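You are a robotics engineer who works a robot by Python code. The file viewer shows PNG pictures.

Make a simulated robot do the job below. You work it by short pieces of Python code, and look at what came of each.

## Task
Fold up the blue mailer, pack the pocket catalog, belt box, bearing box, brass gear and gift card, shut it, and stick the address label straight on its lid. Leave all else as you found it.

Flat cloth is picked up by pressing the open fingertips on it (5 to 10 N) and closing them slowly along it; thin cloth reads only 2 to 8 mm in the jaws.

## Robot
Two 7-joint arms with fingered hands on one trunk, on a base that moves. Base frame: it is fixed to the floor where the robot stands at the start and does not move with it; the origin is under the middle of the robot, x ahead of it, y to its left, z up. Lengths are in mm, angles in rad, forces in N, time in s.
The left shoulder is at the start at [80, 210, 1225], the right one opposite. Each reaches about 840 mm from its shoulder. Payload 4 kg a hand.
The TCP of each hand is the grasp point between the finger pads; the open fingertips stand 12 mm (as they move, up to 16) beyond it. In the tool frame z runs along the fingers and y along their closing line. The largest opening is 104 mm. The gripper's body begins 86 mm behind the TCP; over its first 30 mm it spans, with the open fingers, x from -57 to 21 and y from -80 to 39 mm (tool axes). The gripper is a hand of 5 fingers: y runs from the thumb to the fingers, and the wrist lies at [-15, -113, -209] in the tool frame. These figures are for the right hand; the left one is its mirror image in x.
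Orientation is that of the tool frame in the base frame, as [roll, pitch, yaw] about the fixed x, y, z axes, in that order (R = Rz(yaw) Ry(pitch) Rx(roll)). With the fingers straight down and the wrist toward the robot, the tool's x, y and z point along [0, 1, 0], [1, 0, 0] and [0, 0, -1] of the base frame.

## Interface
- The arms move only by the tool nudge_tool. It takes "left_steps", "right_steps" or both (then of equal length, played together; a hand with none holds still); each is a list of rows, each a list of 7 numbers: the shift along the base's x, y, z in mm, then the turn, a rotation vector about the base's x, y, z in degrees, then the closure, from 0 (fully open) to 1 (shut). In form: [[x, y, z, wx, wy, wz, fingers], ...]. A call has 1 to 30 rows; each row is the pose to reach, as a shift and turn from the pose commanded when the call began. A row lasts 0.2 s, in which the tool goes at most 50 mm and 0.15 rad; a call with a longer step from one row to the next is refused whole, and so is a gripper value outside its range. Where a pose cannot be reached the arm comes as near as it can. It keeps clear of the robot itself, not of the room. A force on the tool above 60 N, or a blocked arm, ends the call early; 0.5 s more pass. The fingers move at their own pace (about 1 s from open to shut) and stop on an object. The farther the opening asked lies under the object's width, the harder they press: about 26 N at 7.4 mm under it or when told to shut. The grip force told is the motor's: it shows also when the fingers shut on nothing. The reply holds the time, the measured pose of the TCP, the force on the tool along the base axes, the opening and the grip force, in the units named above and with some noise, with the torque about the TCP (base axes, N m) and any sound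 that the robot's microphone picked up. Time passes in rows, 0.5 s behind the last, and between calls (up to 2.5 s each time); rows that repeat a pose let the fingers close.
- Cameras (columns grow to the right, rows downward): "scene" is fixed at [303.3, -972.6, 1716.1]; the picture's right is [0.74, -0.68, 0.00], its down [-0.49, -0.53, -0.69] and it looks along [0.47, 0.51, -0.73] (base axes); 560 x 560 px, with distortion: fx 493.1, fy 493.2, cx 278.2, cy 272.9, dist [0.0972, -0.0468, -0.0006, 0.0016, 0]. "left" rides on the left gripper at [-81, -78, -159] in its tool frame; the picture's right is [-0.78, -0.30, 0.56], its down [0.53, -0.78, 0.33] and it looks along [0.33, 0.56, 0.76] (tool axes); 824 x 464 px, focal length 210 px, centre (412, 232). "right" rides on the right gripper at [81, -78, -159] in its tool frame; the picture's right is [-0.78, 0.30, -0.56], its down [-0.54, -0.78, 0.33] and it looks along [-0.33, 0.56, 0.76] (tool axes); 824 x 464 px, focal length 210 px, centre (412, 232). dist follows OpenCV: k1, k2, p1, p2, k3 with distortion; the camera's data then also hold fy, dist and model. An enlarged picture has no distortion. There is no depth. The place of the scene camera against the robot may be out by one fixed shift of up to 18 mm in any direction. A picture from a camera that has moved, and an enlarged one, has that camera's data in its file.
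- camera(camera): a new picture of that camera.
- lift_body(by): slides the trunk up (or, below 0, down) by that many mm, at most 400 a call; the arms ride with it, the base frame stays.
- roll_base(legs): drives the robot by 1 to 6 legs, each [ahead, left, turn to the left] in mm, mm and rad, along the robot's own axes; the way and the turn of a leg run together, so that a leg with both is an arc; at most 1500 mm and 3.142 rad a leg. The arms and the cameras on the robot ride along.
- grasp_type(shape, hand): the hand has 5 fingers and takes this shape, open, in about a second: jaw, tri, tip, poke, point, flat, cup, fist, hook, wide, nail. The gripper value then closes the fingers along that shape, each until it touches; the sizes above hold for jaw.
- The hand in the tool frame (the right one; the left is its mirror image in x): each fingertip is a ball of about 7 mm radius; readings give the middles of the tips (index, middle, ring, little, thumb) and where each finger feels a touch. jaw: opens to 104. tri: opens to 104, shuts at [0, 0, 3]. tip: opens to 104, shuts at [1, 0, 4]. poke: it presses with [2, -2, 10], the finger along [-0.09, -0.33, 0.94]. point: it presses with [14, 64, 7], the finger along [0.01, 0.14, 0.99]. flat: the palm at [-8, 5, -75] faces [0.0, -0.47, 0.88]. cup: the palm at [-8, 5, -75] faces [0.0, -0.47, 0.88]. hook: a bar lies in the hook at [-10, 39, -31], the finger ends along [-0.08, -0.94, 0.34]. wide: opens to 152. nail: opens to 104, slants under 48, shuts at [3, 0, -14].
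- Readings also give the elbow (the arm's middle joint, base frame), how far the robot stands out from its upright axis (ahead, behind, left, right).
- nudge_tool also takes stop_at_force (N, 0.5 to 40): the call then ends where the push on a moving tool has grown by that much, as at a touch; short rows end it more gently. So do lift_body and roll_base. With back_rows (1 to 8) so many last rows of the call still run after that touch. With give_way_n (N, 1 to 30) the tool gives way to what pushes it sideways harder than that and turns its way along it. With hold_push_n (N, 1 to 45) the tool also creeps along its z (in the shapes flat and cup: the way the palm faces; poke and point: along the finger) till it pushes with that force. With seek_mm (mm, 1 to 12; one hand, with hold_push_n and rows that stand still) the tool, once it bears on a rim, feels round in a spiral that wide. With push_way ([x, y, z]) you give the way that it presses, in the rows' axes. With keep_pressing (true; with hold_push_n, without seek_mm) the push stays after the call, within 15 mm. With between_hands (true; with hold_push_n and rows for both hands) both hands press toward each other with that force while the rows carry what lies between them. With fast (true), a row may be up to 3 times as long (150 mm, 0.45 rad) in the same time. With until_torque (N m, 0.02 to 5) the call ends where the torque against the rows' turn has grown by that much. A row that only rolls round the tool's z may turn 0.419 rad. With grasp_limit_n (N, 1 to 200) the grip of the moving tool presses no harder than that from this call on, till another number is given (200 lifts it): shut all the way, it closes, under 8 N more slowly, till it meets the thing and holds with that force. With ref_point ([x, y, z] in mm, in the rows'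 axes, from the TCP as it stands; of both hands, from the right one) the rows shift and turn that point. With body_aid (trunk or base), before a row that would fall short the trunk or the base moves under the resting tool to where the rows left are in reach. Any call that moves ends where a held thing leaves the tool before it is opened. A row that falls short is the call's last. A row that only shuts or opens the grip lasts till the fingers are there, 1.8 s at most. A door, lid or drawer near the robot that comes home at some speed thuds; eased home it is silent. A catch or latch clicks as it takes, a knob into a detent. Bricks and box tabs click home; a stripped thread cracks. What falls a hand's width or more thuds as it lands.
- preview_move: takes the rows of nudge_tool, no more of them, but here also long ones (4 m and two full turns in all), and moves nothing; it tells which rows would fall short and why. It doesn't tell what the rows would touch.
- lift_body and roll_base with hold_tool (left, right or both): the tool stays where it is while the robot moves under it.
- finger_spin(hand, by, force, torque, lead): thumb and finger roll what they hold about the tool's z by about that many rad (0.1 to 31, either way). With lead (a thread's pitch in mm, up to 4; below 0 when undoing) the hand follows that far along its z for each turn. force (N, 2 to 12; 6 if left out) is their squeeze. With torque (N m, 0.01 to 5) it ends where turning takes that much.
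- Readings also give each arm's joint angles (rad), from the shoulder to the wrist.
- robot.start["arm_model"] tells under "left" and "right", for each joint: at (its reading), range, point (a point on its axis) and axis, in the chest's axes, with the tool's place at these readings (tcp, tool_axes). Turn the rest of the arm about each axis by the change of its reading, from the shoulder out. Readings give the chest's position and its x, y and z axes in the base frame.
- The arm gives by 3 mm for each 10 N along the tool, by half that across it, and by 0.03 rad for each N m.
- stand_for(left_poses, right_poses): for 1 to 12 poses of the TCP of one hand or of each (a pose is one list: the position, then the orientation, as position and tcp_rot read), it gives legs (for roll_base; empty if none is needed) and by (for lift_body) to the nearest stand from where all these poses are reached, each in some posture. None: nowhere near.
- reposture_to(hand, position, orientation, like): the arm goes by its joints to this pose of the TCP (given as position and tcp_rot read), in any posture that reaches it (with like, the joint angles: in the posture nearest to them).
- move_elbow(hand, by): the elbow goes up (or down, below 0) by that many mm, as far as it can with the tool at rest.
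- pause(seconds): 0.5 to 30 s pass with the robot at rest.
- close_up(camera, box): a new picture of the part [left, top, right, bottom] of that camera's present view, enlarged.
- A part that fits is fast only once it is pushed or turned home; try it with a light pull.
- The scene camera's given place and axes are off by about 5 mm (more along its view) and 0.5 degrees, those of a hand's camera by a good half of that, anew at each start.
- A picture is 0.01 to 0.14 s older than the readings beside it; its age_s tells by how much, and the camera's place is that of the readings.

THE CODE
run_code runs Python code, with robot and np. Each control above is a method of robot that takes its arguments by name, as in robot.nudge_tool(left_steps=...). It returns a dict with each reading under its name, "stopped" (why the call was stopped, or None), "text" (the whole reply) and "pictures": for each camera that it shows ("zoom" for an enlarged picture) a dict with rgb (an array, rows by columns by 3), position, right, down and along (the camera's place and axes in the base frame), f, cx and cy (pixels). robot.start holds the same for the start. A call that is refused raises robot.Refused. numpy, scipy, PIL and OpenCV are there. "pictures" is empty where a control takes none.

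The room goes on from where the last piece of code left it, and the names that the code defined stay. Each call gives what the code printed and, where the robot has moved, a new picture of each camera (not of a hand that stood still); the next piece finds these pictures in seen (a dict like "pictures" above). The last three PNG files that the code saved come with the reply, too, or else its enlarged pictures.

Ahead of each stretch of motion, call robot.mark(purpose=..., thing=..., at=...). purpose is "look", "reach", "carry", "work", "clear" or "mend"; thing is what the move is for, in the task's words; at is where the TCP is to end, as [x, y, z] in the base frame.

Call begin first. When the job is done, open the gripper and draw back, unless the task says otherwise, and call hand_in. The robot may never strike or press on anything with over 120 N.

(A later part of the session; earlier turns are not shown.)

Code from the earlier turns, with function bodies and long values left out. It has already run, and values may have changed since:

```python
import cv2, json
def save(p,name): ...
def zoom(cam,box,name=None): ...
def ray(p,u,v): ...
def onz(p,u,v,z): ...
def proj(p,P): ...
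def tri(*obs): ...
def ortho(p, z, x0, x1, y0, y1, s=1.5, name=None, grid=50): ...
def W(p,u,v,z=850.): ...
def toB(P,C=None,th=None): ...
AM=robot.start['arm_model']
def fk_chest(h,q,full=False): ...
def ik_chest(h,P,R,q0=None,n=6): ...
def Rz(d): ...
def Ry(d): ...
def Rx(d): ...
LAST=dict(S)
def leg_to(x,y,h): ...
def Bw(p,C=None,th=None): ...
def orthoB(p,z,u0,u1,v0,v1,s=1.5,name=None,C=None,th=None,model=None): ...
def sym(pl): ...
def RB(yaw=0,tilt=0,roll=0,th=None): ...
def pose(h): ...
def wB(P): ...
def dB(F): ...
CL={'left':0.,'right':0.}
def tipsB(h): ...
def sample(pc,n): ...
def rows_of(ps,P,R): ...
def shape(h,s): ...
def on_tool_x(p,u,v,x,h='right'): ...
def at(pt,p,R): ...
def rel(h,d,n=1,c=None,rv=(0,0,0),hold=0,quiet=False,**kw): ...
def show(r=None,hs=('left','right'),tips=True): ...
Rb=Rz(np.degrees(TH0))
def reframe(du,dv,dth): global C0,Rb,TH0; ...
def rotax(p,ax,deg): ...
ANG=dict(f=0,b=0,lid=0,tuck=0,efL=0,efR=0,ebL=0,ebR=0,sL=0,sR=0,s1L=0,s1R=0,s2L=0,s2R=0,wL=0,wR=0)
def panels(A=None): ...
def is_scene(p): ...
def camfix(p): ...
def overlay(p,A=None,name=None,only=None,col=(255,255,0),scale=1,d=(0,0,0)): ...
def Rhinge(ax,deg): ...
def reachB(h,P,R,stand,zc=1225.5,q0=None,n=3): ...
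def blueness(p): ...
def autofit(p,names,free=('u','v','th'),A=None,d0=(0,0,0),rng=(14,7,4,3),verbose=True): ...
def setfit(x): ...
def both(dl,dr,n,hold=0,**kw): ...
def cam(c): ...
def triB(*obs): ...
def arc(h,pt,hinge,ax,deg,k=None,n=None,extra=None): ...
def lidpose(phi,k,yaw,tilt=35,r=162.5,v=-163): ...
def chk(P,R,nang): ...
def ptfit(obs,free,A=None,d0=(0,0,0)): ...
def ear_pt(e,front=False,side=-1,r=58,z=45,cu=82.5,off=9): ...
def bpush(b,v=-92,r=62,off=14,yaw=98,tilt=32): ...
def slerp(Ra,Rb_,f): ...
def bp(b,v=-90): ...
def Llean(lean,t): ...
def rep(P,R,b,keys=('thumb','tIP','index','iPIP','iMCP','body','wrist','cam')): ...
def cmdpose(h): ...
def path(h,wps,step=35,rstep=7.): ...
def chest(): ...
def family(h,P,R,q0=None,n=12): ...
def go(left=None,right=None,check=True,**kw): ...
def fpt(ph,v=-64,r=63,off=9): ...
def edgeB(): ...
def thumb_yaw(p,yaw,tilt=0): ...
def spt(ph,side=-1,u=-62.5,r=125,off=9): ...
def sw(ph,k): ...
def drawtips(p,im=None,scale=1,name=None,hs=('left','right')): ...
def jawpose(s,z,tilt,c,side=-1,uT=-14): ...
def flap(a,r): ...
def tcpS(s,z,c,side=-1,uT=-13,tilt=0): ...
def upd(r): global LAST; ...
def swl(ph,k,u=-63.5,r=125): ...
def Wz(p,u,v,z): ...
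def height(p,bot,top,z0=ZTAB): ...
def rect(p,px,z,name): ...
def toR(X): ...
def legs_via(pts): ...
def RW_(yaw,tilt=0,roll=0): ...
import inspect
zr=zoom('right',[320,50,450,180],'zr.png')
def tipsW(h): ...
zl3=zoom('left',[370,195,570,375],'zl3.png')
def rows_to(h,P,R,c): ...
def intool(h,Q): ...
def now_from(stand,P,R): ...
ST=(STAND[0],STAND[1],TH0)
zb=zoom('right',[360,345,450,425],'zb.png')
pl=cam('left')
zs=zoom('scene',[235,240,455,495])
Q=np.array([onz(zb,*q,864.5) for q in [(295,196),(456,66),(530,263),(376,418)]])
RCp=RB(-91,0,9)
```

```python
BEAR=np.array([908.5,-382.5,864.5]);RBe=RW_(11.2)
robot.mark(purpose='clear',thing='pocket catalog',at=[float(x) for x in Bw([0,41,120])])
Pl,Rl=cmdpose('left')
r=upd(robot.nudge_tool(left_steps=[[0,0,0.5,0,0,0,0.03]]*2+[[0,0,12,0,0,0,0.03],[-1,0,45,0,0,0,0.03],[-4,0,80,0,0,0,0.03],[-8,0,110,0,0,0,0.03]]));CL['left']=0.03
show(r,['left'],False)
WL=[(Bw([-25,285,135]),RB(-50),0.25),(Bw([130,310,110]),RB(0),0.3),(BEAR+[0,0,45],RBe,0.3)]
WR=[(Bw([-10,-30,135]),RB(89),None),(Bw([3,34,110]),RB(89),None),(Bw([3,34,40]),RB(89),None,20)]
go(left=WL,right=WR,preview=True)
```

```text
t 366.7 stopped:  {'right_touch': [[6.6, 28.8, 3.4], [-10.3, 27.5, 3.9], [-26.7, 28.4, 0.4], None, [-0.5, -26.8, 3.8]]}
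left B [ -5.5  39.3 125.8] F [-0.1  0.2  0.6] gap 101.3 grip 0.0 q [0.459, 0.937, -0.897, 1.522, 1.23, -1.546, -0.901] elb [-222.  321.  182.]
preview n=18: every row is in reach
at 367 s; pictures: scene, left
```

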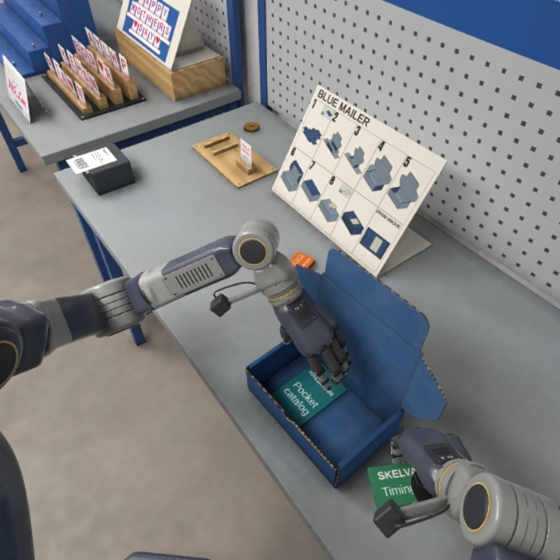

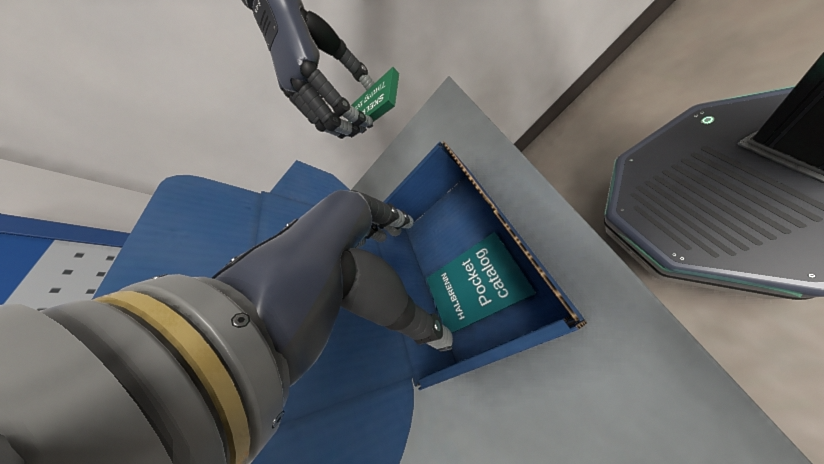

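```python
RBp=RB(89,0,-5);print(Rb.T@RBp[:,2])
WL=[(Bw([-25,295,135]),RB(-50),0.25),(Bw([130,335,110]),RB(0),0.3),(BEAR+[0,0,45],RBe,0.3)]
WR=[(Bw([-25,-30,135]),RB(85,0,-5),None),(Bw([-2,34,110]),RBp,None),(Bw([0,34,34]),RBp,None,20)]
robot.mark(purpose='carry',thing='belt box',at=[float(x) for x in Bw([0,34,22])])
r=go(left=WL,right=WR,tips=False)
r=rel('right',[0,0,-15],n=3,stop_at_force=1.5)
```

```text
[ 0.09 -0.   -1.  ]
t 371.4 stopped:  {'right_touch': [[6.5, 28.7, 3.6], [-10.3, 27.6, 3.8], [-27.1, 27.6, 0.1], None, [0.0, -25.9, 3.6]]}
left B [224.  314.4  56.6] F [ 0.  -0.6  0.1] gap 73.4 grip 0.1 q [0.421, 1.127, -0.752, 0.684, 0.466, -1.035, 0.328] elb [-189.  321.  228.]
right B [ 1.6 33.  33.4] F [-0.1  0.1  0.6] gap 48.5 grip 13.9 q [0.339, 1.265, -1.621, 1.264, 1.669, -0.876, -0.791] elb [-165. -331.  282.]
t 372.8 stopped: stopped in row 3 (right hand): the force on the tool changed by as much as was asked; the commanded pose now l {'right_touch': [[6.5, 28.7, 3.9], [-9.0, 27.7, 3.6], [-27.4, 28.4, 1.8], None, [0.2, -26.0, 3.1]]}
right B [ 1.8 35.9 21.3] F [ 0.3 -1.1 -0.3] gap 48.6 grip 13.7 q [0.33, 1.237, -1.623, 1.243, 1.658, -0.864, -0.81] elb [-167. -328.  270.]
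   tips [[-3.3, 69.7, 16.7], [13.3, 70.0, 17.9], [30.1, 68.4, 23.4], [43.5, 64.7, 36.8], [0.9, 4.9, 18.9]]
at 373 s; pictures: scene, right, left
```

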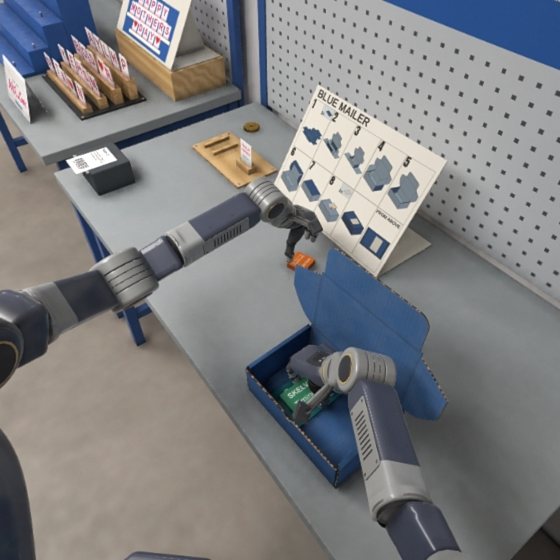

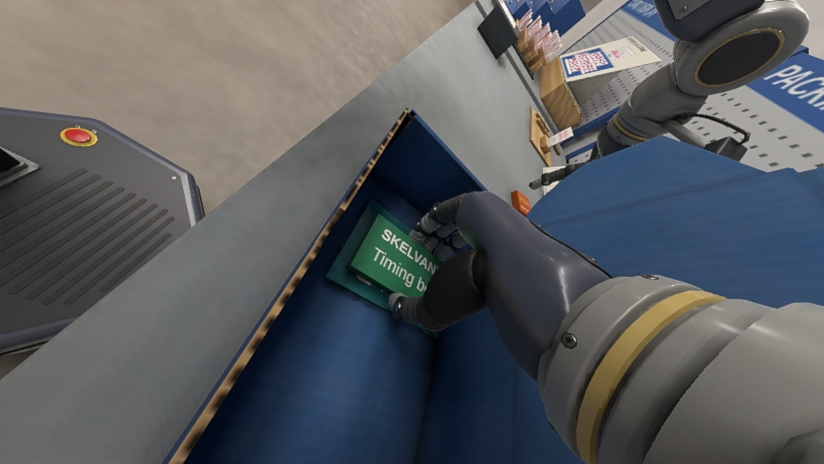

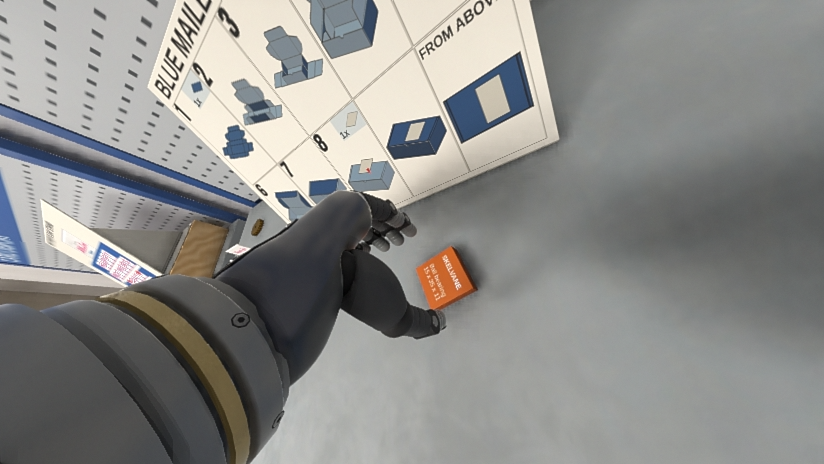

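```python
zb2=zoom('left',[390,225,500,335],'zb2.png');zsg=zoom('left',[320,20,560,200],'zsg.png');zsg2=zoom('left',[250,130,400,230],'zsg2.png')
```

```text
at 373 s; pictures: zb2.png, zsg.png, zsg2.png
```

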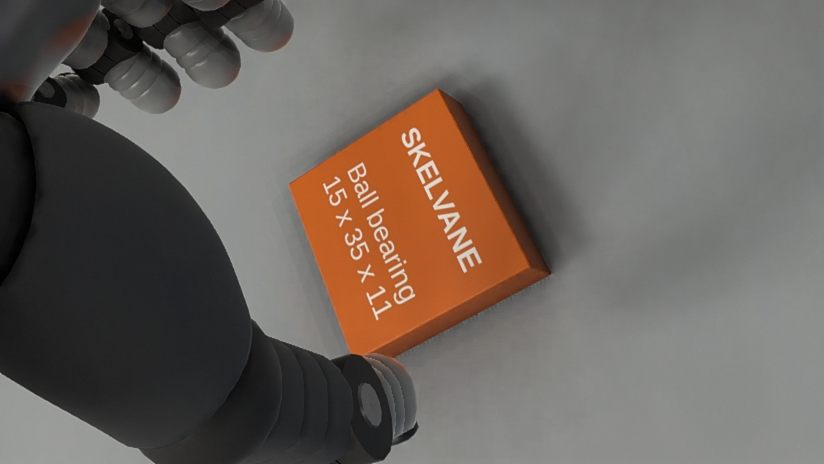

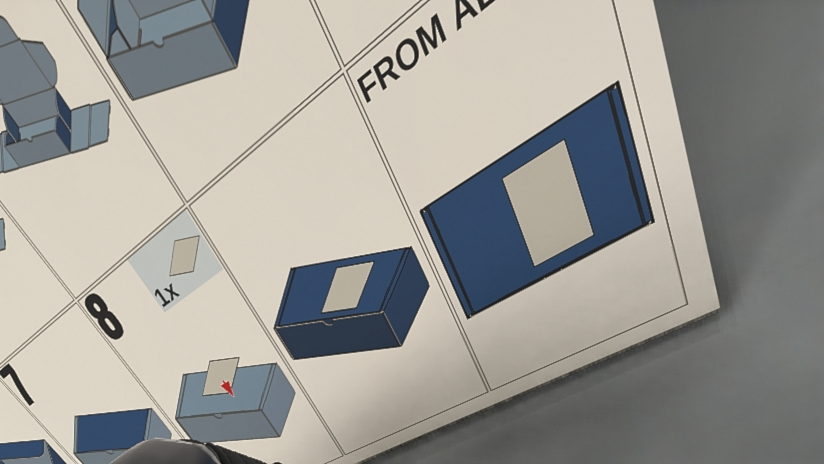

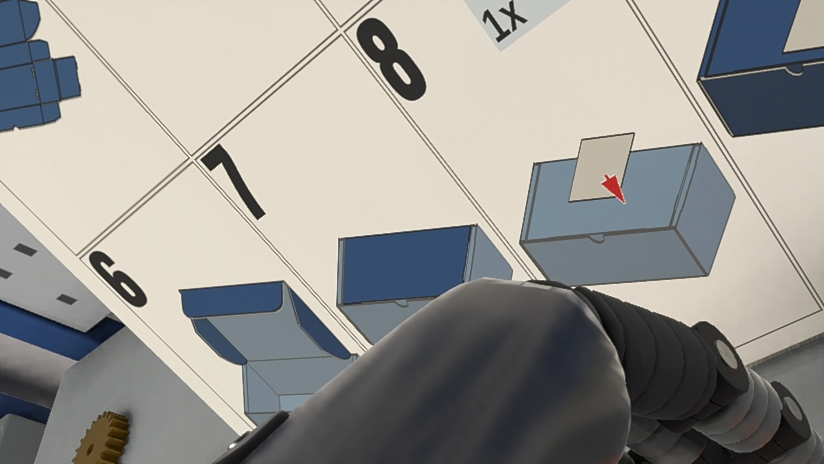

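```python
H=cv2.getPerspectiveTransform(np.float32([(421,210),(619,82),(654,222),(468,318)]),np.float32([(81,122),(81,-122),(-81,-122),(-81,122)]))
print(cv2.perspectiveTransform(np.float32([[(502,178),(565,139),(594,235),(535,267)]]),H).round(1))
Q=np.array([onz(zb2,*q,864.5) for q in [(289,184),(439,89),(531,267)]]);print(Q.round(1),(Q[0]+Q[2])/2,onz(zb2,551,273,850.3))
BEAR=np.array([*((Q[0]+Q[2])/2)[:2]*0.5+BEAR[:2]*0.5,864.5]);print(BEAR)
robot.mark(purpose='reach',thing='bearing box',at=[float(BEAR[0]),float(BEAR[1]),863.])
Pr,Rr_=cmdpose('right')
off=RBe@np.array([-5,0,0])
r=go(left=[(BEAR+off+[0,0,-1.5],RBe,0.3,10)],right=[(Pr+[0,0,1],None,0.36),(Pr+[0,0,2],None,0.36,1),(Pr+[-1,0,25],None,0.36),(Bw([-20,20,125]),None,0.36),(Bw([-70,-200,150]),RB(70),0.4)],tips=False)
print(tipsW('left').round(1))
```

```text
[[[ 60.5  19.1]
  [ 59.9 -57.4]
  [-59.8 -57.4]
  [-60.6  18.1]]]
[[ 928.5 -358.4  864.5]
 [ 938.9 -407.1  864.5]
 [ 890.1 -417.7  864.5]] [ 909.31 -388.06  864.5 ] [ 890.51 -417.77  850.3 ]
[ 908.91 -385.28  864.5 ]
t 376.4 stopped:  {}
left B [225.4 304.5  13.3] F [ 0.1 -0.7 -0.4] gap 73.4 grip 0.1 q [0.38, 1.087, -0.756, 0.602, 0.442, -0.935, 0.344] elb [-192.  307.  214.]
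right B [ -69.9 -202.7  149.4] F [-0.2  0.1  0.1] gap 62.5 grip 0.0 q [1.166, 1.436, -1.482, 1.787, 1.843, -1.164, -0.682] elb [-331. -498.  323.]
[[ 953.3 -387.8  860.8]
 [ 949.6 -371.4  860.4]
 [ 947.5 -355.9  864.4]
 [ 945.3 -341.7  877.6]
 [ 864.6 -398.8  861.2]]
at 376 s; pictures: scene, right, left
```

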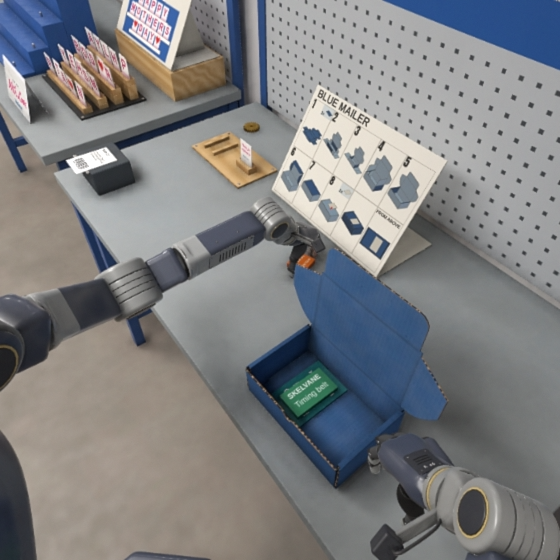

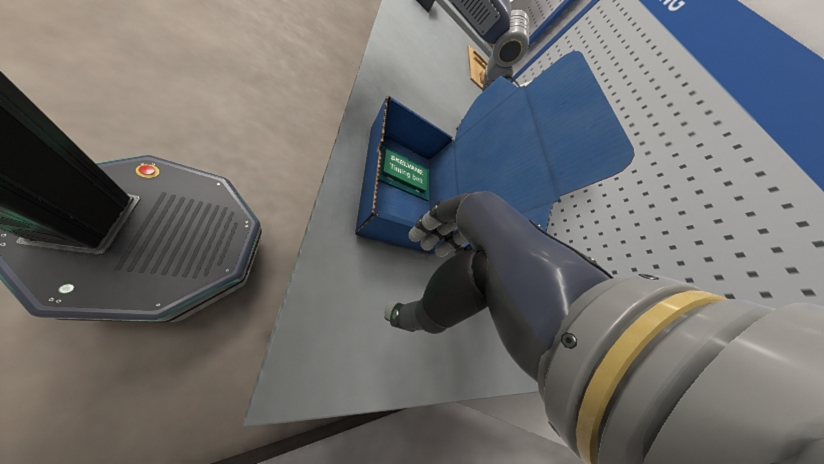

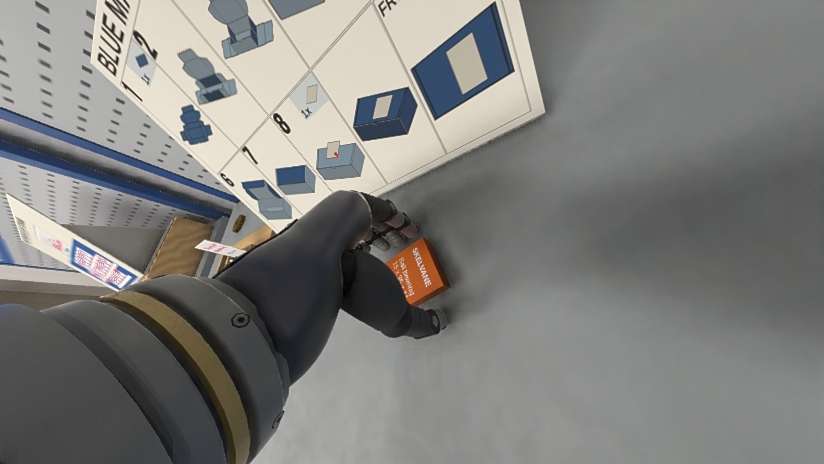

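```python
zsg=zoom('left',[395,0,535,130],'zsg.png');zsg3=zoom('left',[340,75,430,150],'zsg3.png')
```

```text
at 376 s; pictures: zsg.png, zsg3.png
```

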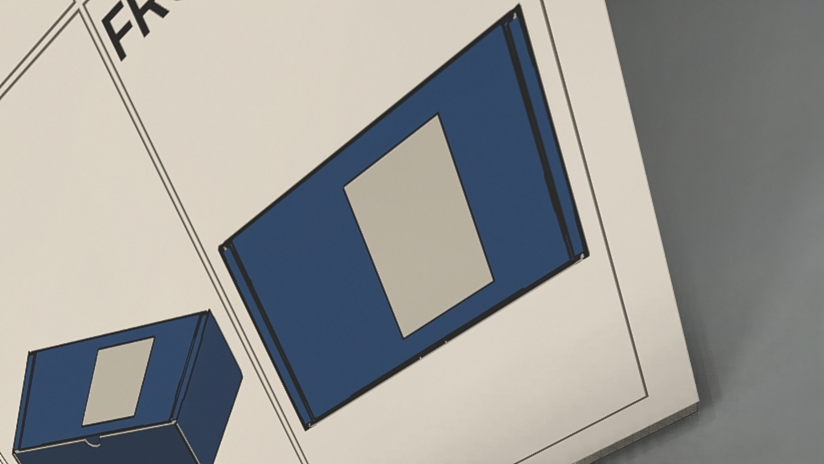

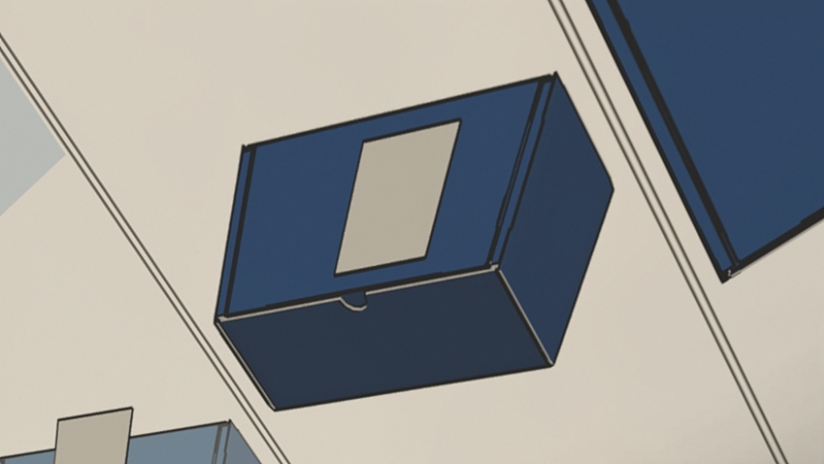

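```python
H=cv2.getPerspectiveTransform(np.float32([(219,246),(521,5),(589,255),(306,429)]),np.float32([(81,122),(81,-122),(-81,-122),(-81,122)]))
print(cv2.perspectiveTransform(np.float32([[(343,187),(439,113),(494,281),(404,339),(421,357),(446,342)]]),H).round(1))
r=upd(robot.nudge_tool(left_steps=[[0,0,-2,0,0,0,0.4],[0,0,-2.5,0,0,0,0.5]]+[[0,0,-2.5,0,0,0,0.75]]*3,grasp_limit_n=14));CL['left']=0.75
show(r,['left'],False);print(tipsW('left').round(1))
WL=[(pose('left')[0]+[0,0,25],None,None,15),(Bw([130,335,110]),RB(0),None),(Bw([-30,295,135]),RB(-45),None),(Bw([-20,60,130]),RB(-88,0,4),None),(Bw([8,-48,110]),RB(-90,0,4),None),(Bw([12,-50,28]),RB(-90,0,4),None,22)]
go(left=WL,preview=True)
```

```text
[[[ 59.5  19.2]
  [ 59.5 -57.3]
  [-59.7 -57. ]
  [-60.3  18.4]
  [-80.1  11.3]
  [-80.4 -10.3]]]
t 379.0 stopped:  {'left_mean force': [-0.22, 0.28, 0.65], 'left_touch': [[-6.1, 26.1, 4.0], [11.3, 24.4, 4.1], [26.6, 25.1, -0.4], None, [-0.2, -25.2, 2.9]], 'right_mean force': [0.17, 0.07, -0.15]}
left B [225.6 303.4  10.8] F [ 0.2 -0.2  2.4] gap 45.2 grip 14.1 q [0.379, 1.086, -0.754, 0.599, 0.44, -0.929, 0.344] elb [-192.  308.  212.]
[[ 940.6 -392.5  858.3]
 [ 937.4 -375.   857.4]
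 [ 933.1 -359.6  862.1]
 [ 929.6 -345.3  873.9]
 [ 881.4 -397.9  859. ]]
preview n=26: every row is in reach
at 379 s; pictures: scene, left
```

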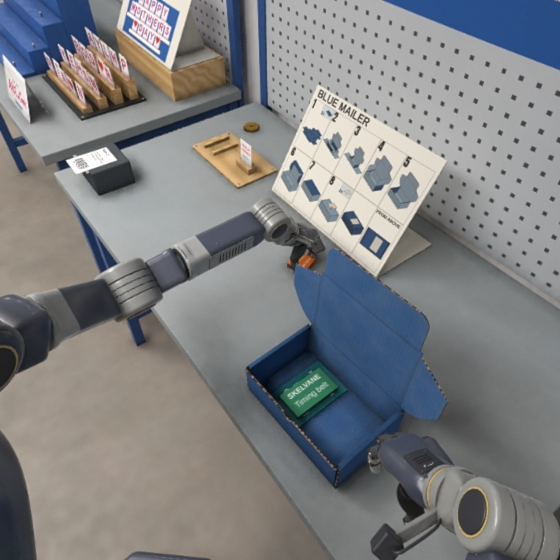

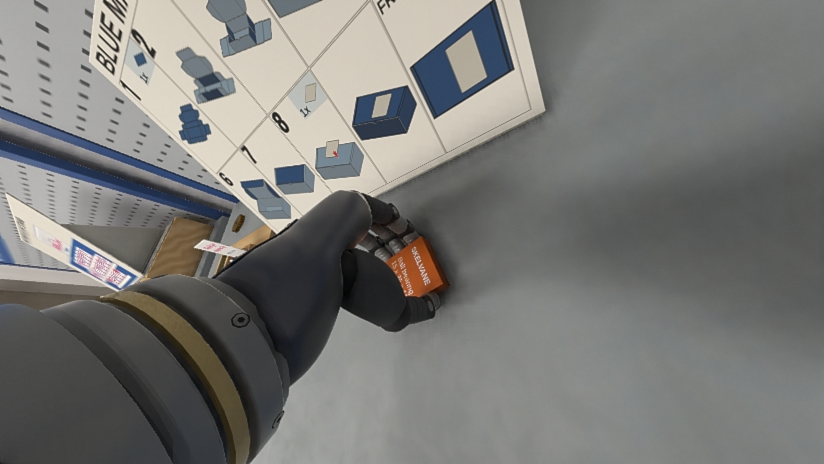

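```python
robot.mark(purpose='carry',thing='bearing box',at=[float(x) for x in Bw([12,-50,14])])
r=go(left=WL,tips=False)
if not r['stopped']: r=rel('left',[0,0,-17],n=4,stop_at_force=1.5)
```

```text
t 385.0 stopped:  {'left_touch': [[-5.9, 26.1, 4.0], [11.3, 26.1, 3.6], [27.2, 25.4, 0.3], None, [1.1, -23.7, 2.7]]}
left B [ 10.9 -49.4  26.5] F [ 0.  -0.3 -0.7] gap 44.5 grip 14.5 q [0.202, 0.888, -0.965, 1.19, 1.168, -1.285, -0.922] elb [-210.  265.  170.]
t 386.5 stopped: stopped in row 4 (left hand): the force on the tool changed by as much as was asked; the commanded pose now li {'left_touch': [[-6.1, 26.0, 3.6], [11.4, 26.1, 3.7], [26.9, 24.9, 0.8], None, [-0.4, -23.9, 3.4]]}
left B [ 10.7 -49.   14.5] F [ 0.3 -0.3  1. ] gap 44.5 grip 14.4 q [0.199, 0.869, -0.965, 1.166, 1.162, -1.264, -0.949] elb [-212.  257.  166.]
   tips [[6.9, -79.8, 10.2], [22.1, -79.8, 10.8], [37.7, -78.4, 16.4], [51.7, -77.6, 29.0], [10.6, -20.0, 11.9]]
at 387 s; pictures: scene, left
```

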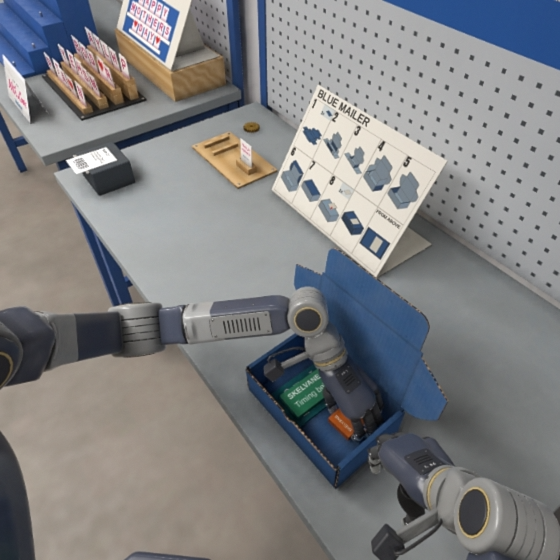

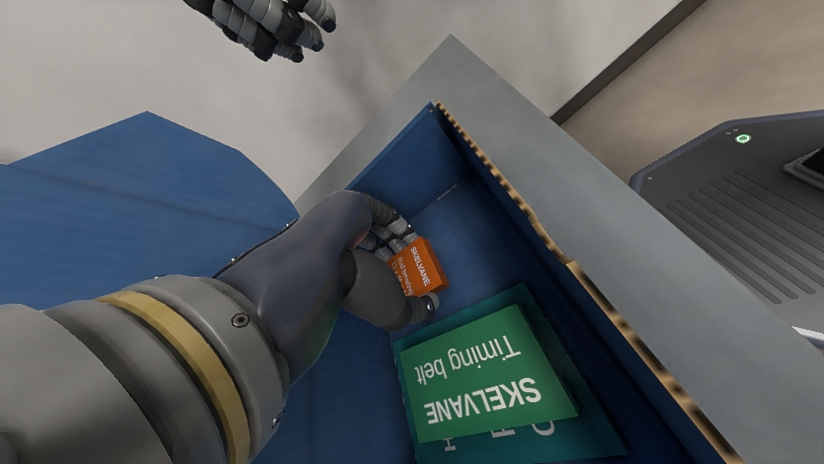

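```python
print('plate FL',onz(zl3,312,427,856.5),'table back',onz(zr,560,120,850.3),onz(zr,700,370,850.3))
robot.mark(purpose='clear',thing='bearing box',at=[float(x) for x in Bw([-20,150,140])])
Pl,Rl=cmdpose('left')
r=go(left=[(Pl+[0,0,1],None,0.43),(Pl+[0,0,2],None,0.43,1),(Pl+[-1,0,25],None,0.43),(Bw([-10,-35,120]),None,0.43),(Bw([-25,170,145]),RB(-25),0.3)],
     right=[(Bw([-45,-190,160]),RB(15),0.6)],tips=False)
ST2=(460,10,-0.114)
robot.mark(purpose='reach',thing='brass gear and gift card',at=[1226,169,862])
v1=Bw([-485,470,0])
r=upd(robot.roll_base(legs=legs_via([(v1[0],v1[1],-0.085),ST2])))
show(r,tips=False);print(LAST['robot x, y, heading'],pose('left')[0],pose('right')[0])
```

```text
plate FL [1152.45  195.44  856.5 ] table back [1333.01  184.46  850.3 ] [1320.72  -61.44  850.3 ]
t 390.0 stopped:  {}
left B [-23.5 171.3 146.3] F [0.2 0.8 0.1] gap 73.3 grip 0.0 q [0.778, 0.735, -0.848, 1.941, 0.723, -1.67, 0.045] elb [-301.  347.  141.]
right B [ -43.3 -189.8  160. ] F [0.  0.  0.2] gap 42.1 grip 0.2 q [1.077, 1.592, -1.592, 2.054, 1.112, -1.07, 0.833] elb [-308. -496.  379.]
t 395.2 stopped:  {}
left B [242.8 843.1 146.1] F [ 0.4  0.4 -0.8] gap 73.3 grip 0.1 q [0.78, 0.735, -0.848, 1.941, 0.723, -1.672, 0.042] elb [ -23. 1032.  143.]
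right B [205.9 483.6 161.7] F [ 0.6  1.3 -0.6] gap 42.1 grip 0.0 q [1.077, 1.592, -1.59, 2.054, 1.114, -1.07, 0.831] elb [-68. 193. 380.]
[459.2, 19.4, -0.111] [956.  146.2 997.1] [ 899.5 -210.7 1012.7]
at 395 s; pictures: scene, right, left
```

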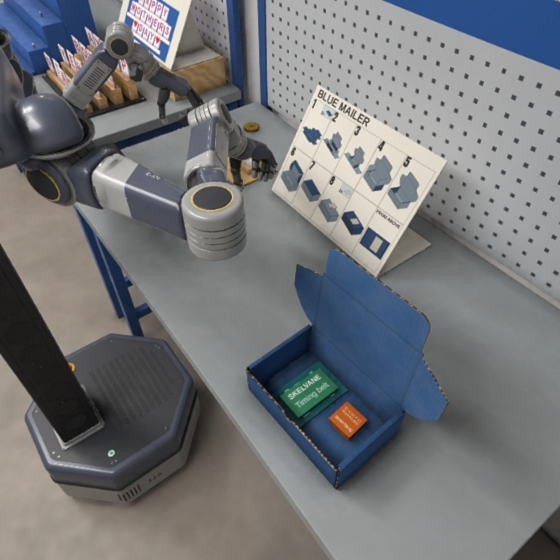

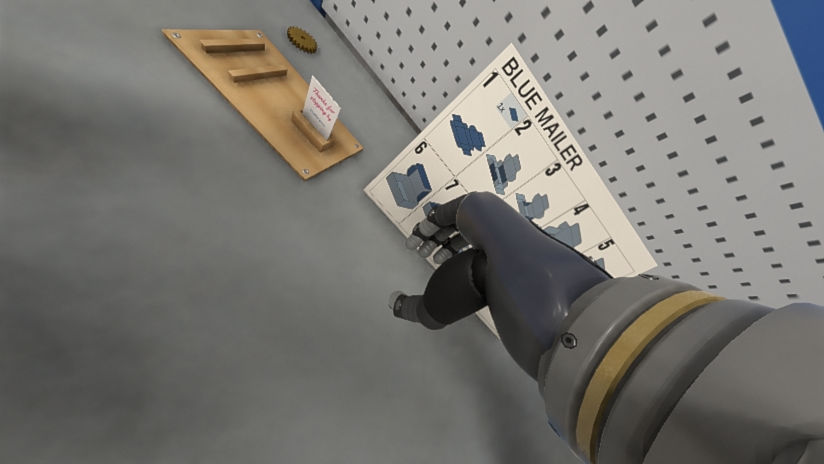

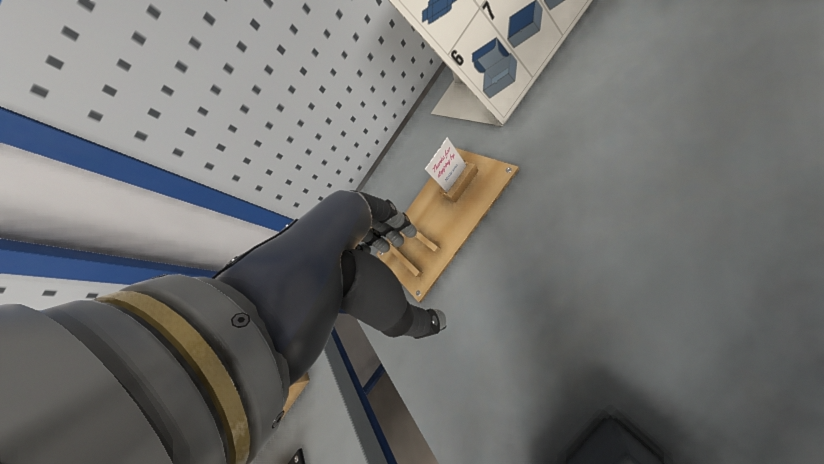

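```python
c1=zoom('left',[405,125,500,210],'c1.png');c2=zoom('right',[275,15,365,160],'c2.png')
```

```text
at 395 s; pictures: c1.png, c2.png
```

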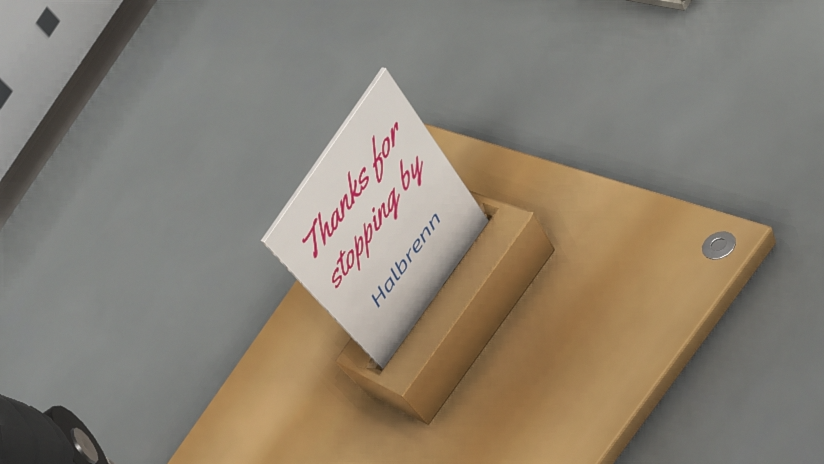

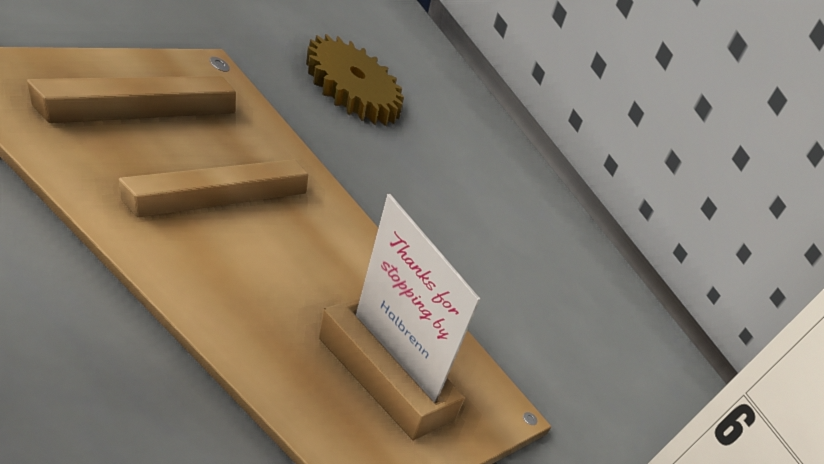

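```python
TL=tri((c1,263,240),(c2,389,195));TR=tri((c1,385,68),(c2,479,298));BR=tri((c1,489,221),(c2,436,402));BL=tri((c1,383,369),(c2,356,312))
print(TL,TR,BR,BL,sep='\n');print('gear',onz(c2,358,72,861),tri((c2,358,72),(zl3,194,432)))
CARD=(TL[0]+TR[0])/2;GEAR=np.array([1225,169,861.])
RG=RW_(-8);RCd=RW_(-6.3)
go(left=[(GEAR+[-30,0,90],RG,0.3),(GEAR+[0,0,45],RG,0.3),(GEAR+[0,0,0],RG,0.3)],right=[(CARD+[-20,-20,50],RCd,0.7),(CARD+[0,0,30],RCd,0.7),(CARD+[0,0,-18],RCd,0.7)],preview=True)
```

```text
(array([1072.86,   27.93,  943.45]), [2.0, 2.0])
(array([1066.05,  -26.11,  944.16]), [2.1, 2.1])
(array([1063.09,  -26.01,  875.49]), [2.6, 2.6])
(array([1068.48,   29.13,  876.91]), [3.1, 3.1])
gear [1234.29  166.61  861.  ] (array([1232.54,  167.77,  856.82]), [4.4, 4.4])
preview n=10: every row is in reach
at 395 s; pictures: scene
```

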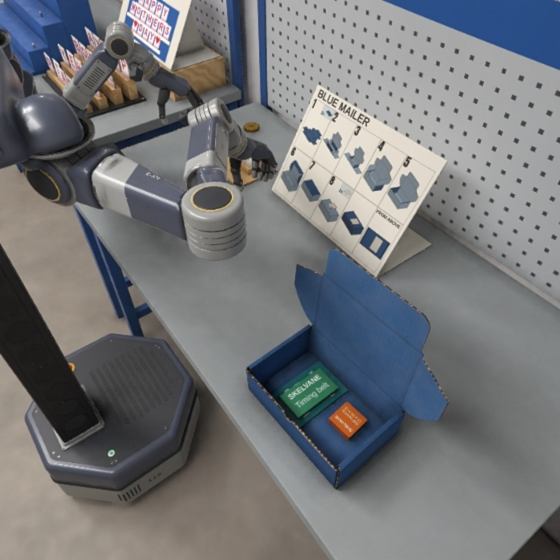

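```python
print(AM['right']['range'])
for t in (-35,-45,-55):
    print(t,reachB('right',Bw([10,-10,62]),RB(90,t),(-505,0),1215,LAST['right_joint angles']))
robot.mark(purpose='reach',thing='brass gear and gift card',at=[1226,169,862])
CG=CARD+RCd@np.array([4,0,0])
r=go(left=[(GEAR+[-50,0,100],RG,0.25),(GEAR+[0,0,45],RG,0.25)],right=[(CG+[-40,-50,60],RCd,0.65),(CG+[0,0,28],RCd,0.65)],tips=False)
print(tipsW('left').round(1),tipsW('right').round(1))
g1=zoom('left',[380,215,490,335],'g1.png');c3=zoom('right',[340,200,480,340],'c3.png');c4=zoom('left',[480,60,700,260],'c4.png')
```

```text
[[-1.8675, 1.8675], [-1.15192, 2.16421], [-2.56563, 2.56563], [0.03491, 2.56563], [-2.86234, 2.86234], [-2.00713, 2.00713], [-3.00197, 3.00197]]
-35 (np.float64(0.0), array([ 0.03,  1.44, -1.61,  0.98,  1.51, -1.44, -0.62]), array([-132., -238.,  328.]))
-45 (np.float64(0.0), array([-0.11,  1.45, -1.65,  0.84,  1.46, -1.55, -0.61]), array([-130., -196.,  331.]))
-55 (np.float64(0.0), array([-0.26,  1.43, -1.66,  0.66,  1.37, -1.66, -0.63]), array([-136., -153.,  325.]))
t 398.0 stopped:  {}
left B [512.  880.   53.9] F [-0.5  0.2  0.2] gap 78.8 grip 0.1 q [0.264, 1.15, -0.705, 0.579, 0.588, -0.96, 0.075] elb [ 98. 960. 240.]
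right B [364.4 708.9 118.5] F [-0.1 -0.   0.3] gap 37.1 grip 0.0 q [0.028, 1.496, -1.623, 1.134, 0.916, -1.236, 1.243] elb [116. 428. 354.]
[[1272.2  156.   900.4]
 [1273.8  172.5  900.8]
 [1276.   189.5  903.8]
 [1278.3  203.6  919.2]
 [1181.1  175.5  901.5]] [[1096.4    9.1  965.1]
 [1094.1   -8.2  965.4]
 [1092.7  -24.2  968.6]
 [1093.5  -38.8  980.4]
 [1042.4    8.5  966.4]]
at 398 s; pictures: scene, right, left, g1.png, c3.png, c4.png
```

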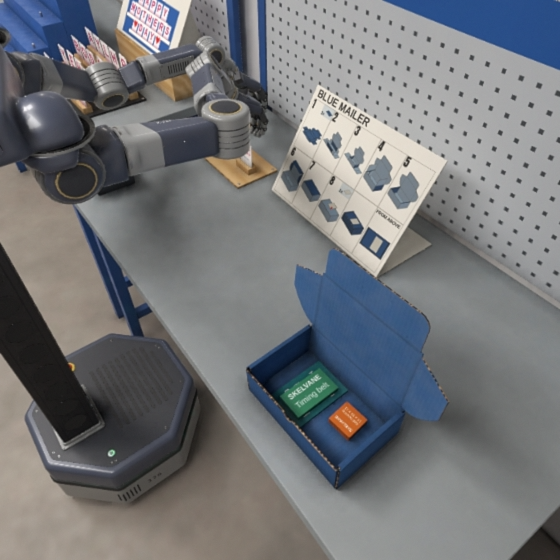

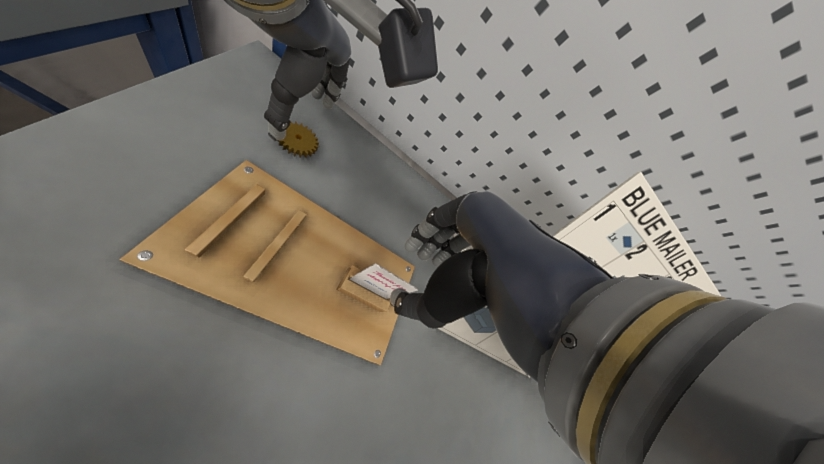

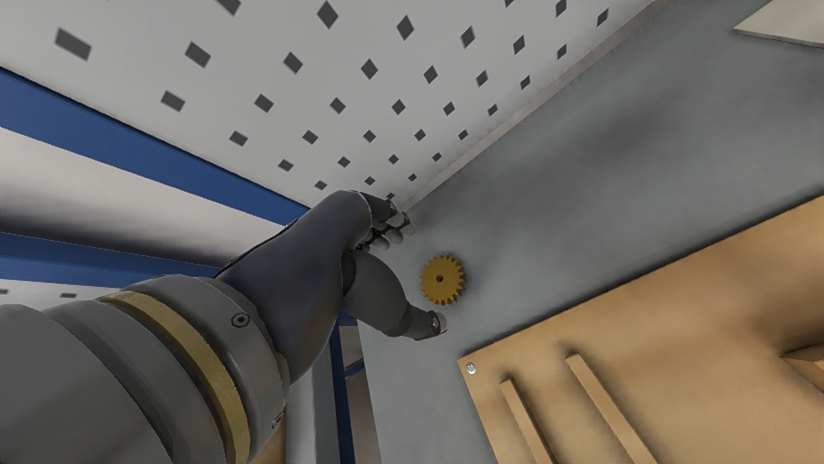

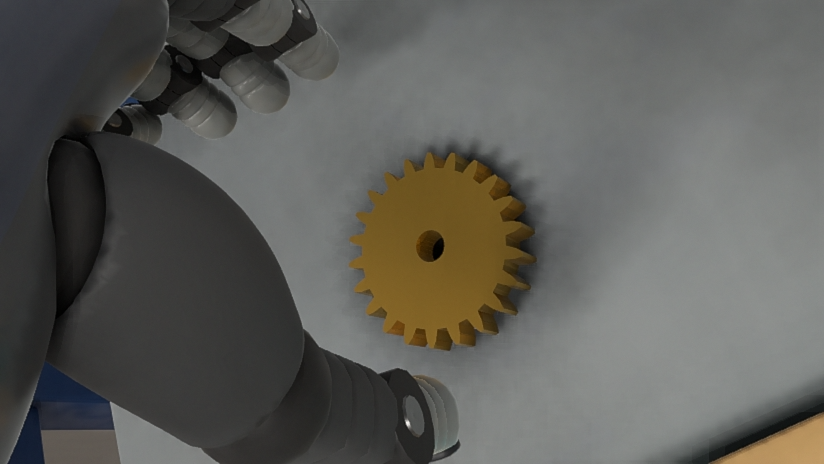

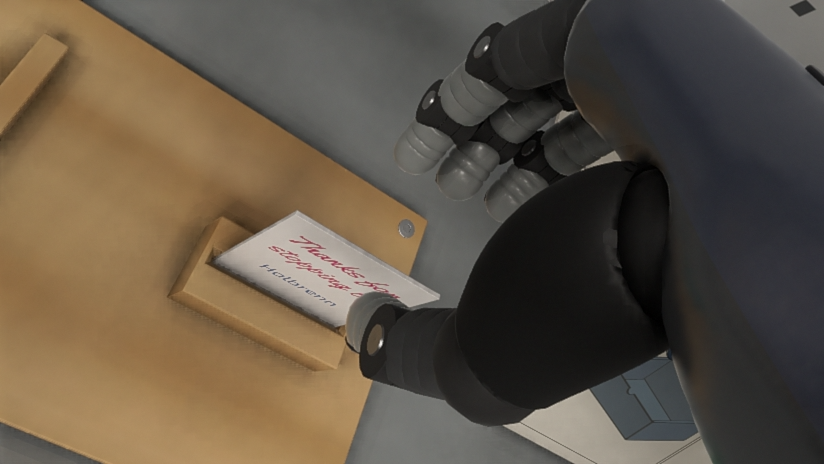

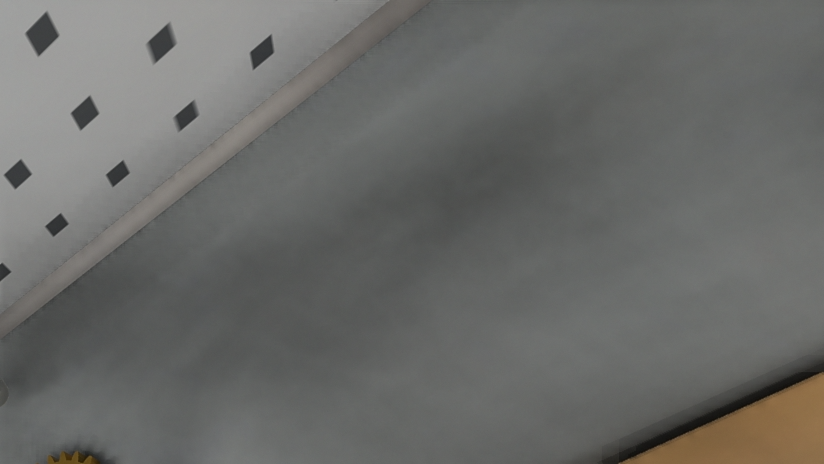

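```python
print('gear',onz(g1,430,246,861),tri((g1,430,246),(zl3,194,432)),tri((g1,430,246),(seen['right'],298,137)))
print(proj(g1,tipsW('left')).round(0),proj(c3,tipsW('right')).round(0))
print(onz(c3,297,211,944),onz(c3,439,296,944),tri((c3,297,211),(c2,389,195)),tri((c3,439,296),(c2,479,298)))
```

```text
gear [1224.57  164.54  861.  ] (array([1228.45,  167.71,  853.63]), [0.9, 0.9]) (array([1221.34,  162.83,  869.03]), [0.9, 0.9])
[[303.  59.]
 [257.  93.]
 [205. 122.]
 [129. 133.]
 [403. 416.]] [[409. 150.]
 [454. 180.]
 [499. 202.]
 [561. 210.]
 [368. 331.]]
[1072.83   29.05  944.  ] [1066.07  -25.05  944.  ] (array([1073.66,   28.44,  944.28]), [1.0, 1.0]) (array([1066.89,  -25.57,  944.81]), [1.3, 1.3])
at 398 s; pictures: none, as the robot has not moved
```

```python
GT=np.array([1224.7,163.5,862.]);CT=np.array([1068.7,5.5,927.])
r=go(left=[(GT,RG,0.3,12)],right=[(CT,RW_(-6.8,-2),0.7,12)],tips=False)
print(tipsW('left').round(1),tipsW('right').round(1))
r=upd(robot.nudge_tool(left_steps=[[0,0,-0.3,0,0,0,0.4]]+[[0,0,-0.3,0,0,0,0.75]]*4,right_steps=[[0,0,0,0,0,0,0.8],[0,0,0,0,0,0,0.9]]+[[0,0,0,0,0,0,1.0]]*3,grasp_limit_n=16))
CL['left']=0.75;CL['right']=1.0
show(r,tips=False)
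```

```text
t 399.8 stopped:  {'left_touch': [None, [8.7, 43.9, 11.7], None, None, None]}
left B [507.9 874.3  10.7] F [0.4 0.7 2. ] gap 74.2 grip 0.0 q [0.232, 1.107, -0.703, 0.51, 0.571, -0.862, 0.079] elb [ 95. 951. 222.]
right B [362.9 707.9  75.6] F [-0.5 -0.2  0.1] gap 32.9 grip 0.1 q [0.012, 1.435, -1.662, 1.084, 0.904, -1.176, 1.255] elb [116. 432. 332.]
[[1264.8  151.3  857.8]
 [1267.7  167.3  857.3]
 [1270.5  184.9  860.4]
 [1272.8  197.9  874.5]
 [1179.8  169.4  859. ]] [[1091.6    8.3  921.9]
 [1089.8   -8.5  921.9]
 [1088.8  -24.2  926.3]
 [1088.8  -40.   937. ]
 [1045.     7.4  923.7]]
t 402.6 stopped:  {'left_mean force': [0.79, 0.08, 1.83], 'left_touch': [[-3.2, 27.5, 3.4], [10.0, 28.6, 4.2], [25.3, 22.6, 1.8], None, [0.1, -22.6, 4.2]], 'right_mean force': [-0.05, -0.13, 0.28], 'right_touch': [[6.3, -0.5, 2.8], [-11.6, 0.5, 3.5], [-27.2, -0.3, 0.6], None, [0.1, -0.5, 2.8]]}
left B [508.2 874.2  11.2] F [ 0.7 -0.2  2.1] gap 44.9 grip 15.8 q [0.23, 1.112, -0.702, 0.501, 0.574, -0.864, 0.075] elb [ 97. 952. 226.]
right B [362.5 708.9  76.6] F [-0.7 -0.   0.2] gap 0.0 grip 15.4 q [0.014, 1.435, -1.663, 1.084, 0.904, -1.175, 1.25] elb [116. 432. 332.]
at 403 s; pictures: scene, right, left
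```

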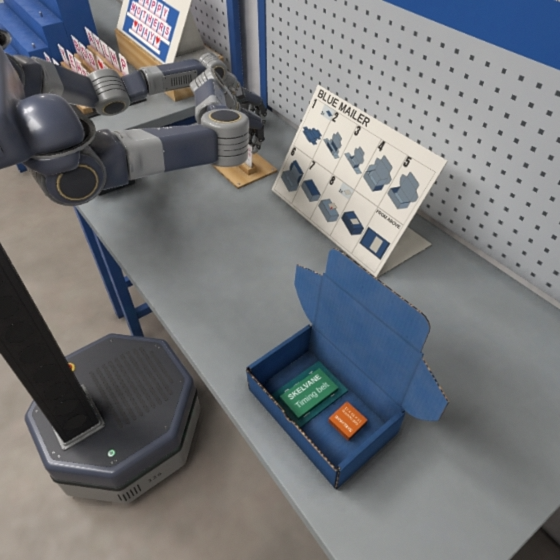

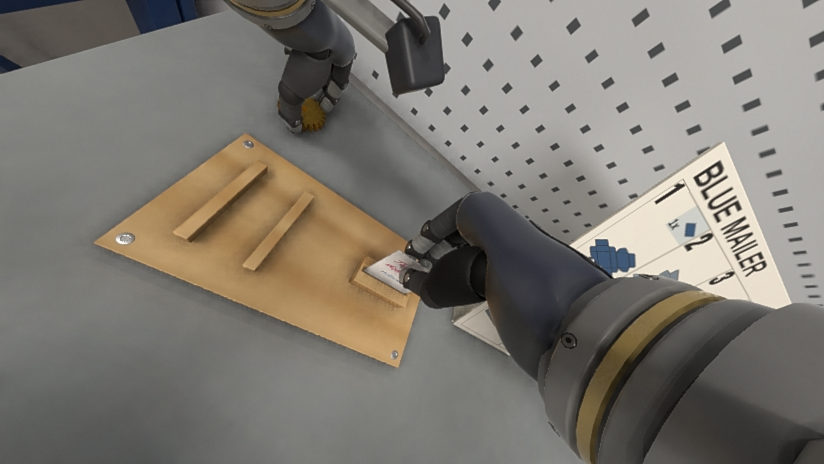

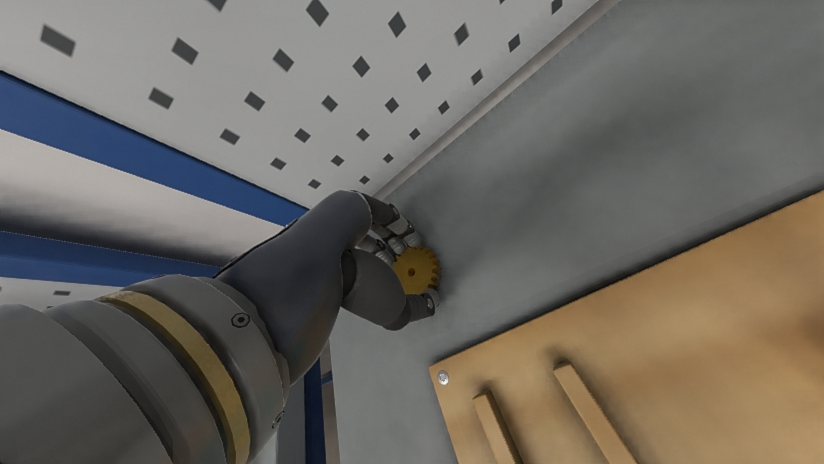

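```python
PLc,RLc=now_from(ST,Bw([-15,55,140]),RB(-85,0,4));PRc,RRc=now_from(ST,Bw([-50,-200,190]),RB(70,-15))
Pl,Rl=pose('left');Pr,Rr_=pose('right')
WL=[(Pl+[0,0,25],None,None,9),(Pl+[-50,0,125],RW_(-20),None),(Pl+[-160,0,135],RW_(-50),None),(PLc,RLc,None)]
WR=[(Pr+[1,0,30],None,None,10),(Pr+[-20,-15,100],None,None),(Pr+[-110,-120,114],RW_(30,-5),None),(PRc,RRc,None)]
robot.mark(purpose='carry',thing='brass gear and gift card',at=[float(x) for x in Bw([10,42,32])])
r=go(left=WL,right=WR,tips=False)
```

```text
!! heard: thud
t 405.7 stopped: stopped in row 14 (left hand): the held thing left the tool; the commanded pose is now the measured one {'right_touch': [[6.1, 3.1, 4.2], [-11.3, -1.1, 3.2], [-25.8, -2.6, -1.2], None, [-1.0, 0.3, 2.9]], 'heard': 'thud'}
left B [333.  844.7 142.5] F [0.6 0.3 0.2] gap 24.9 grip 16.3 q [0.614, 0.951, -0.73, 1.408, 1.03, -1.541, -0.538] elb [  31. 1032.  190.]
right B [255.9 578.4 190.6] F [ 0.1  0.  -0.3] gap 0.0 grip 16.3 q [0.679, 1.55, -1.424, 1.691, 1.368, -1.208, 0.379] elb [ 32. 258. 366.]
at 406 s; pictures: scene, right, left
```

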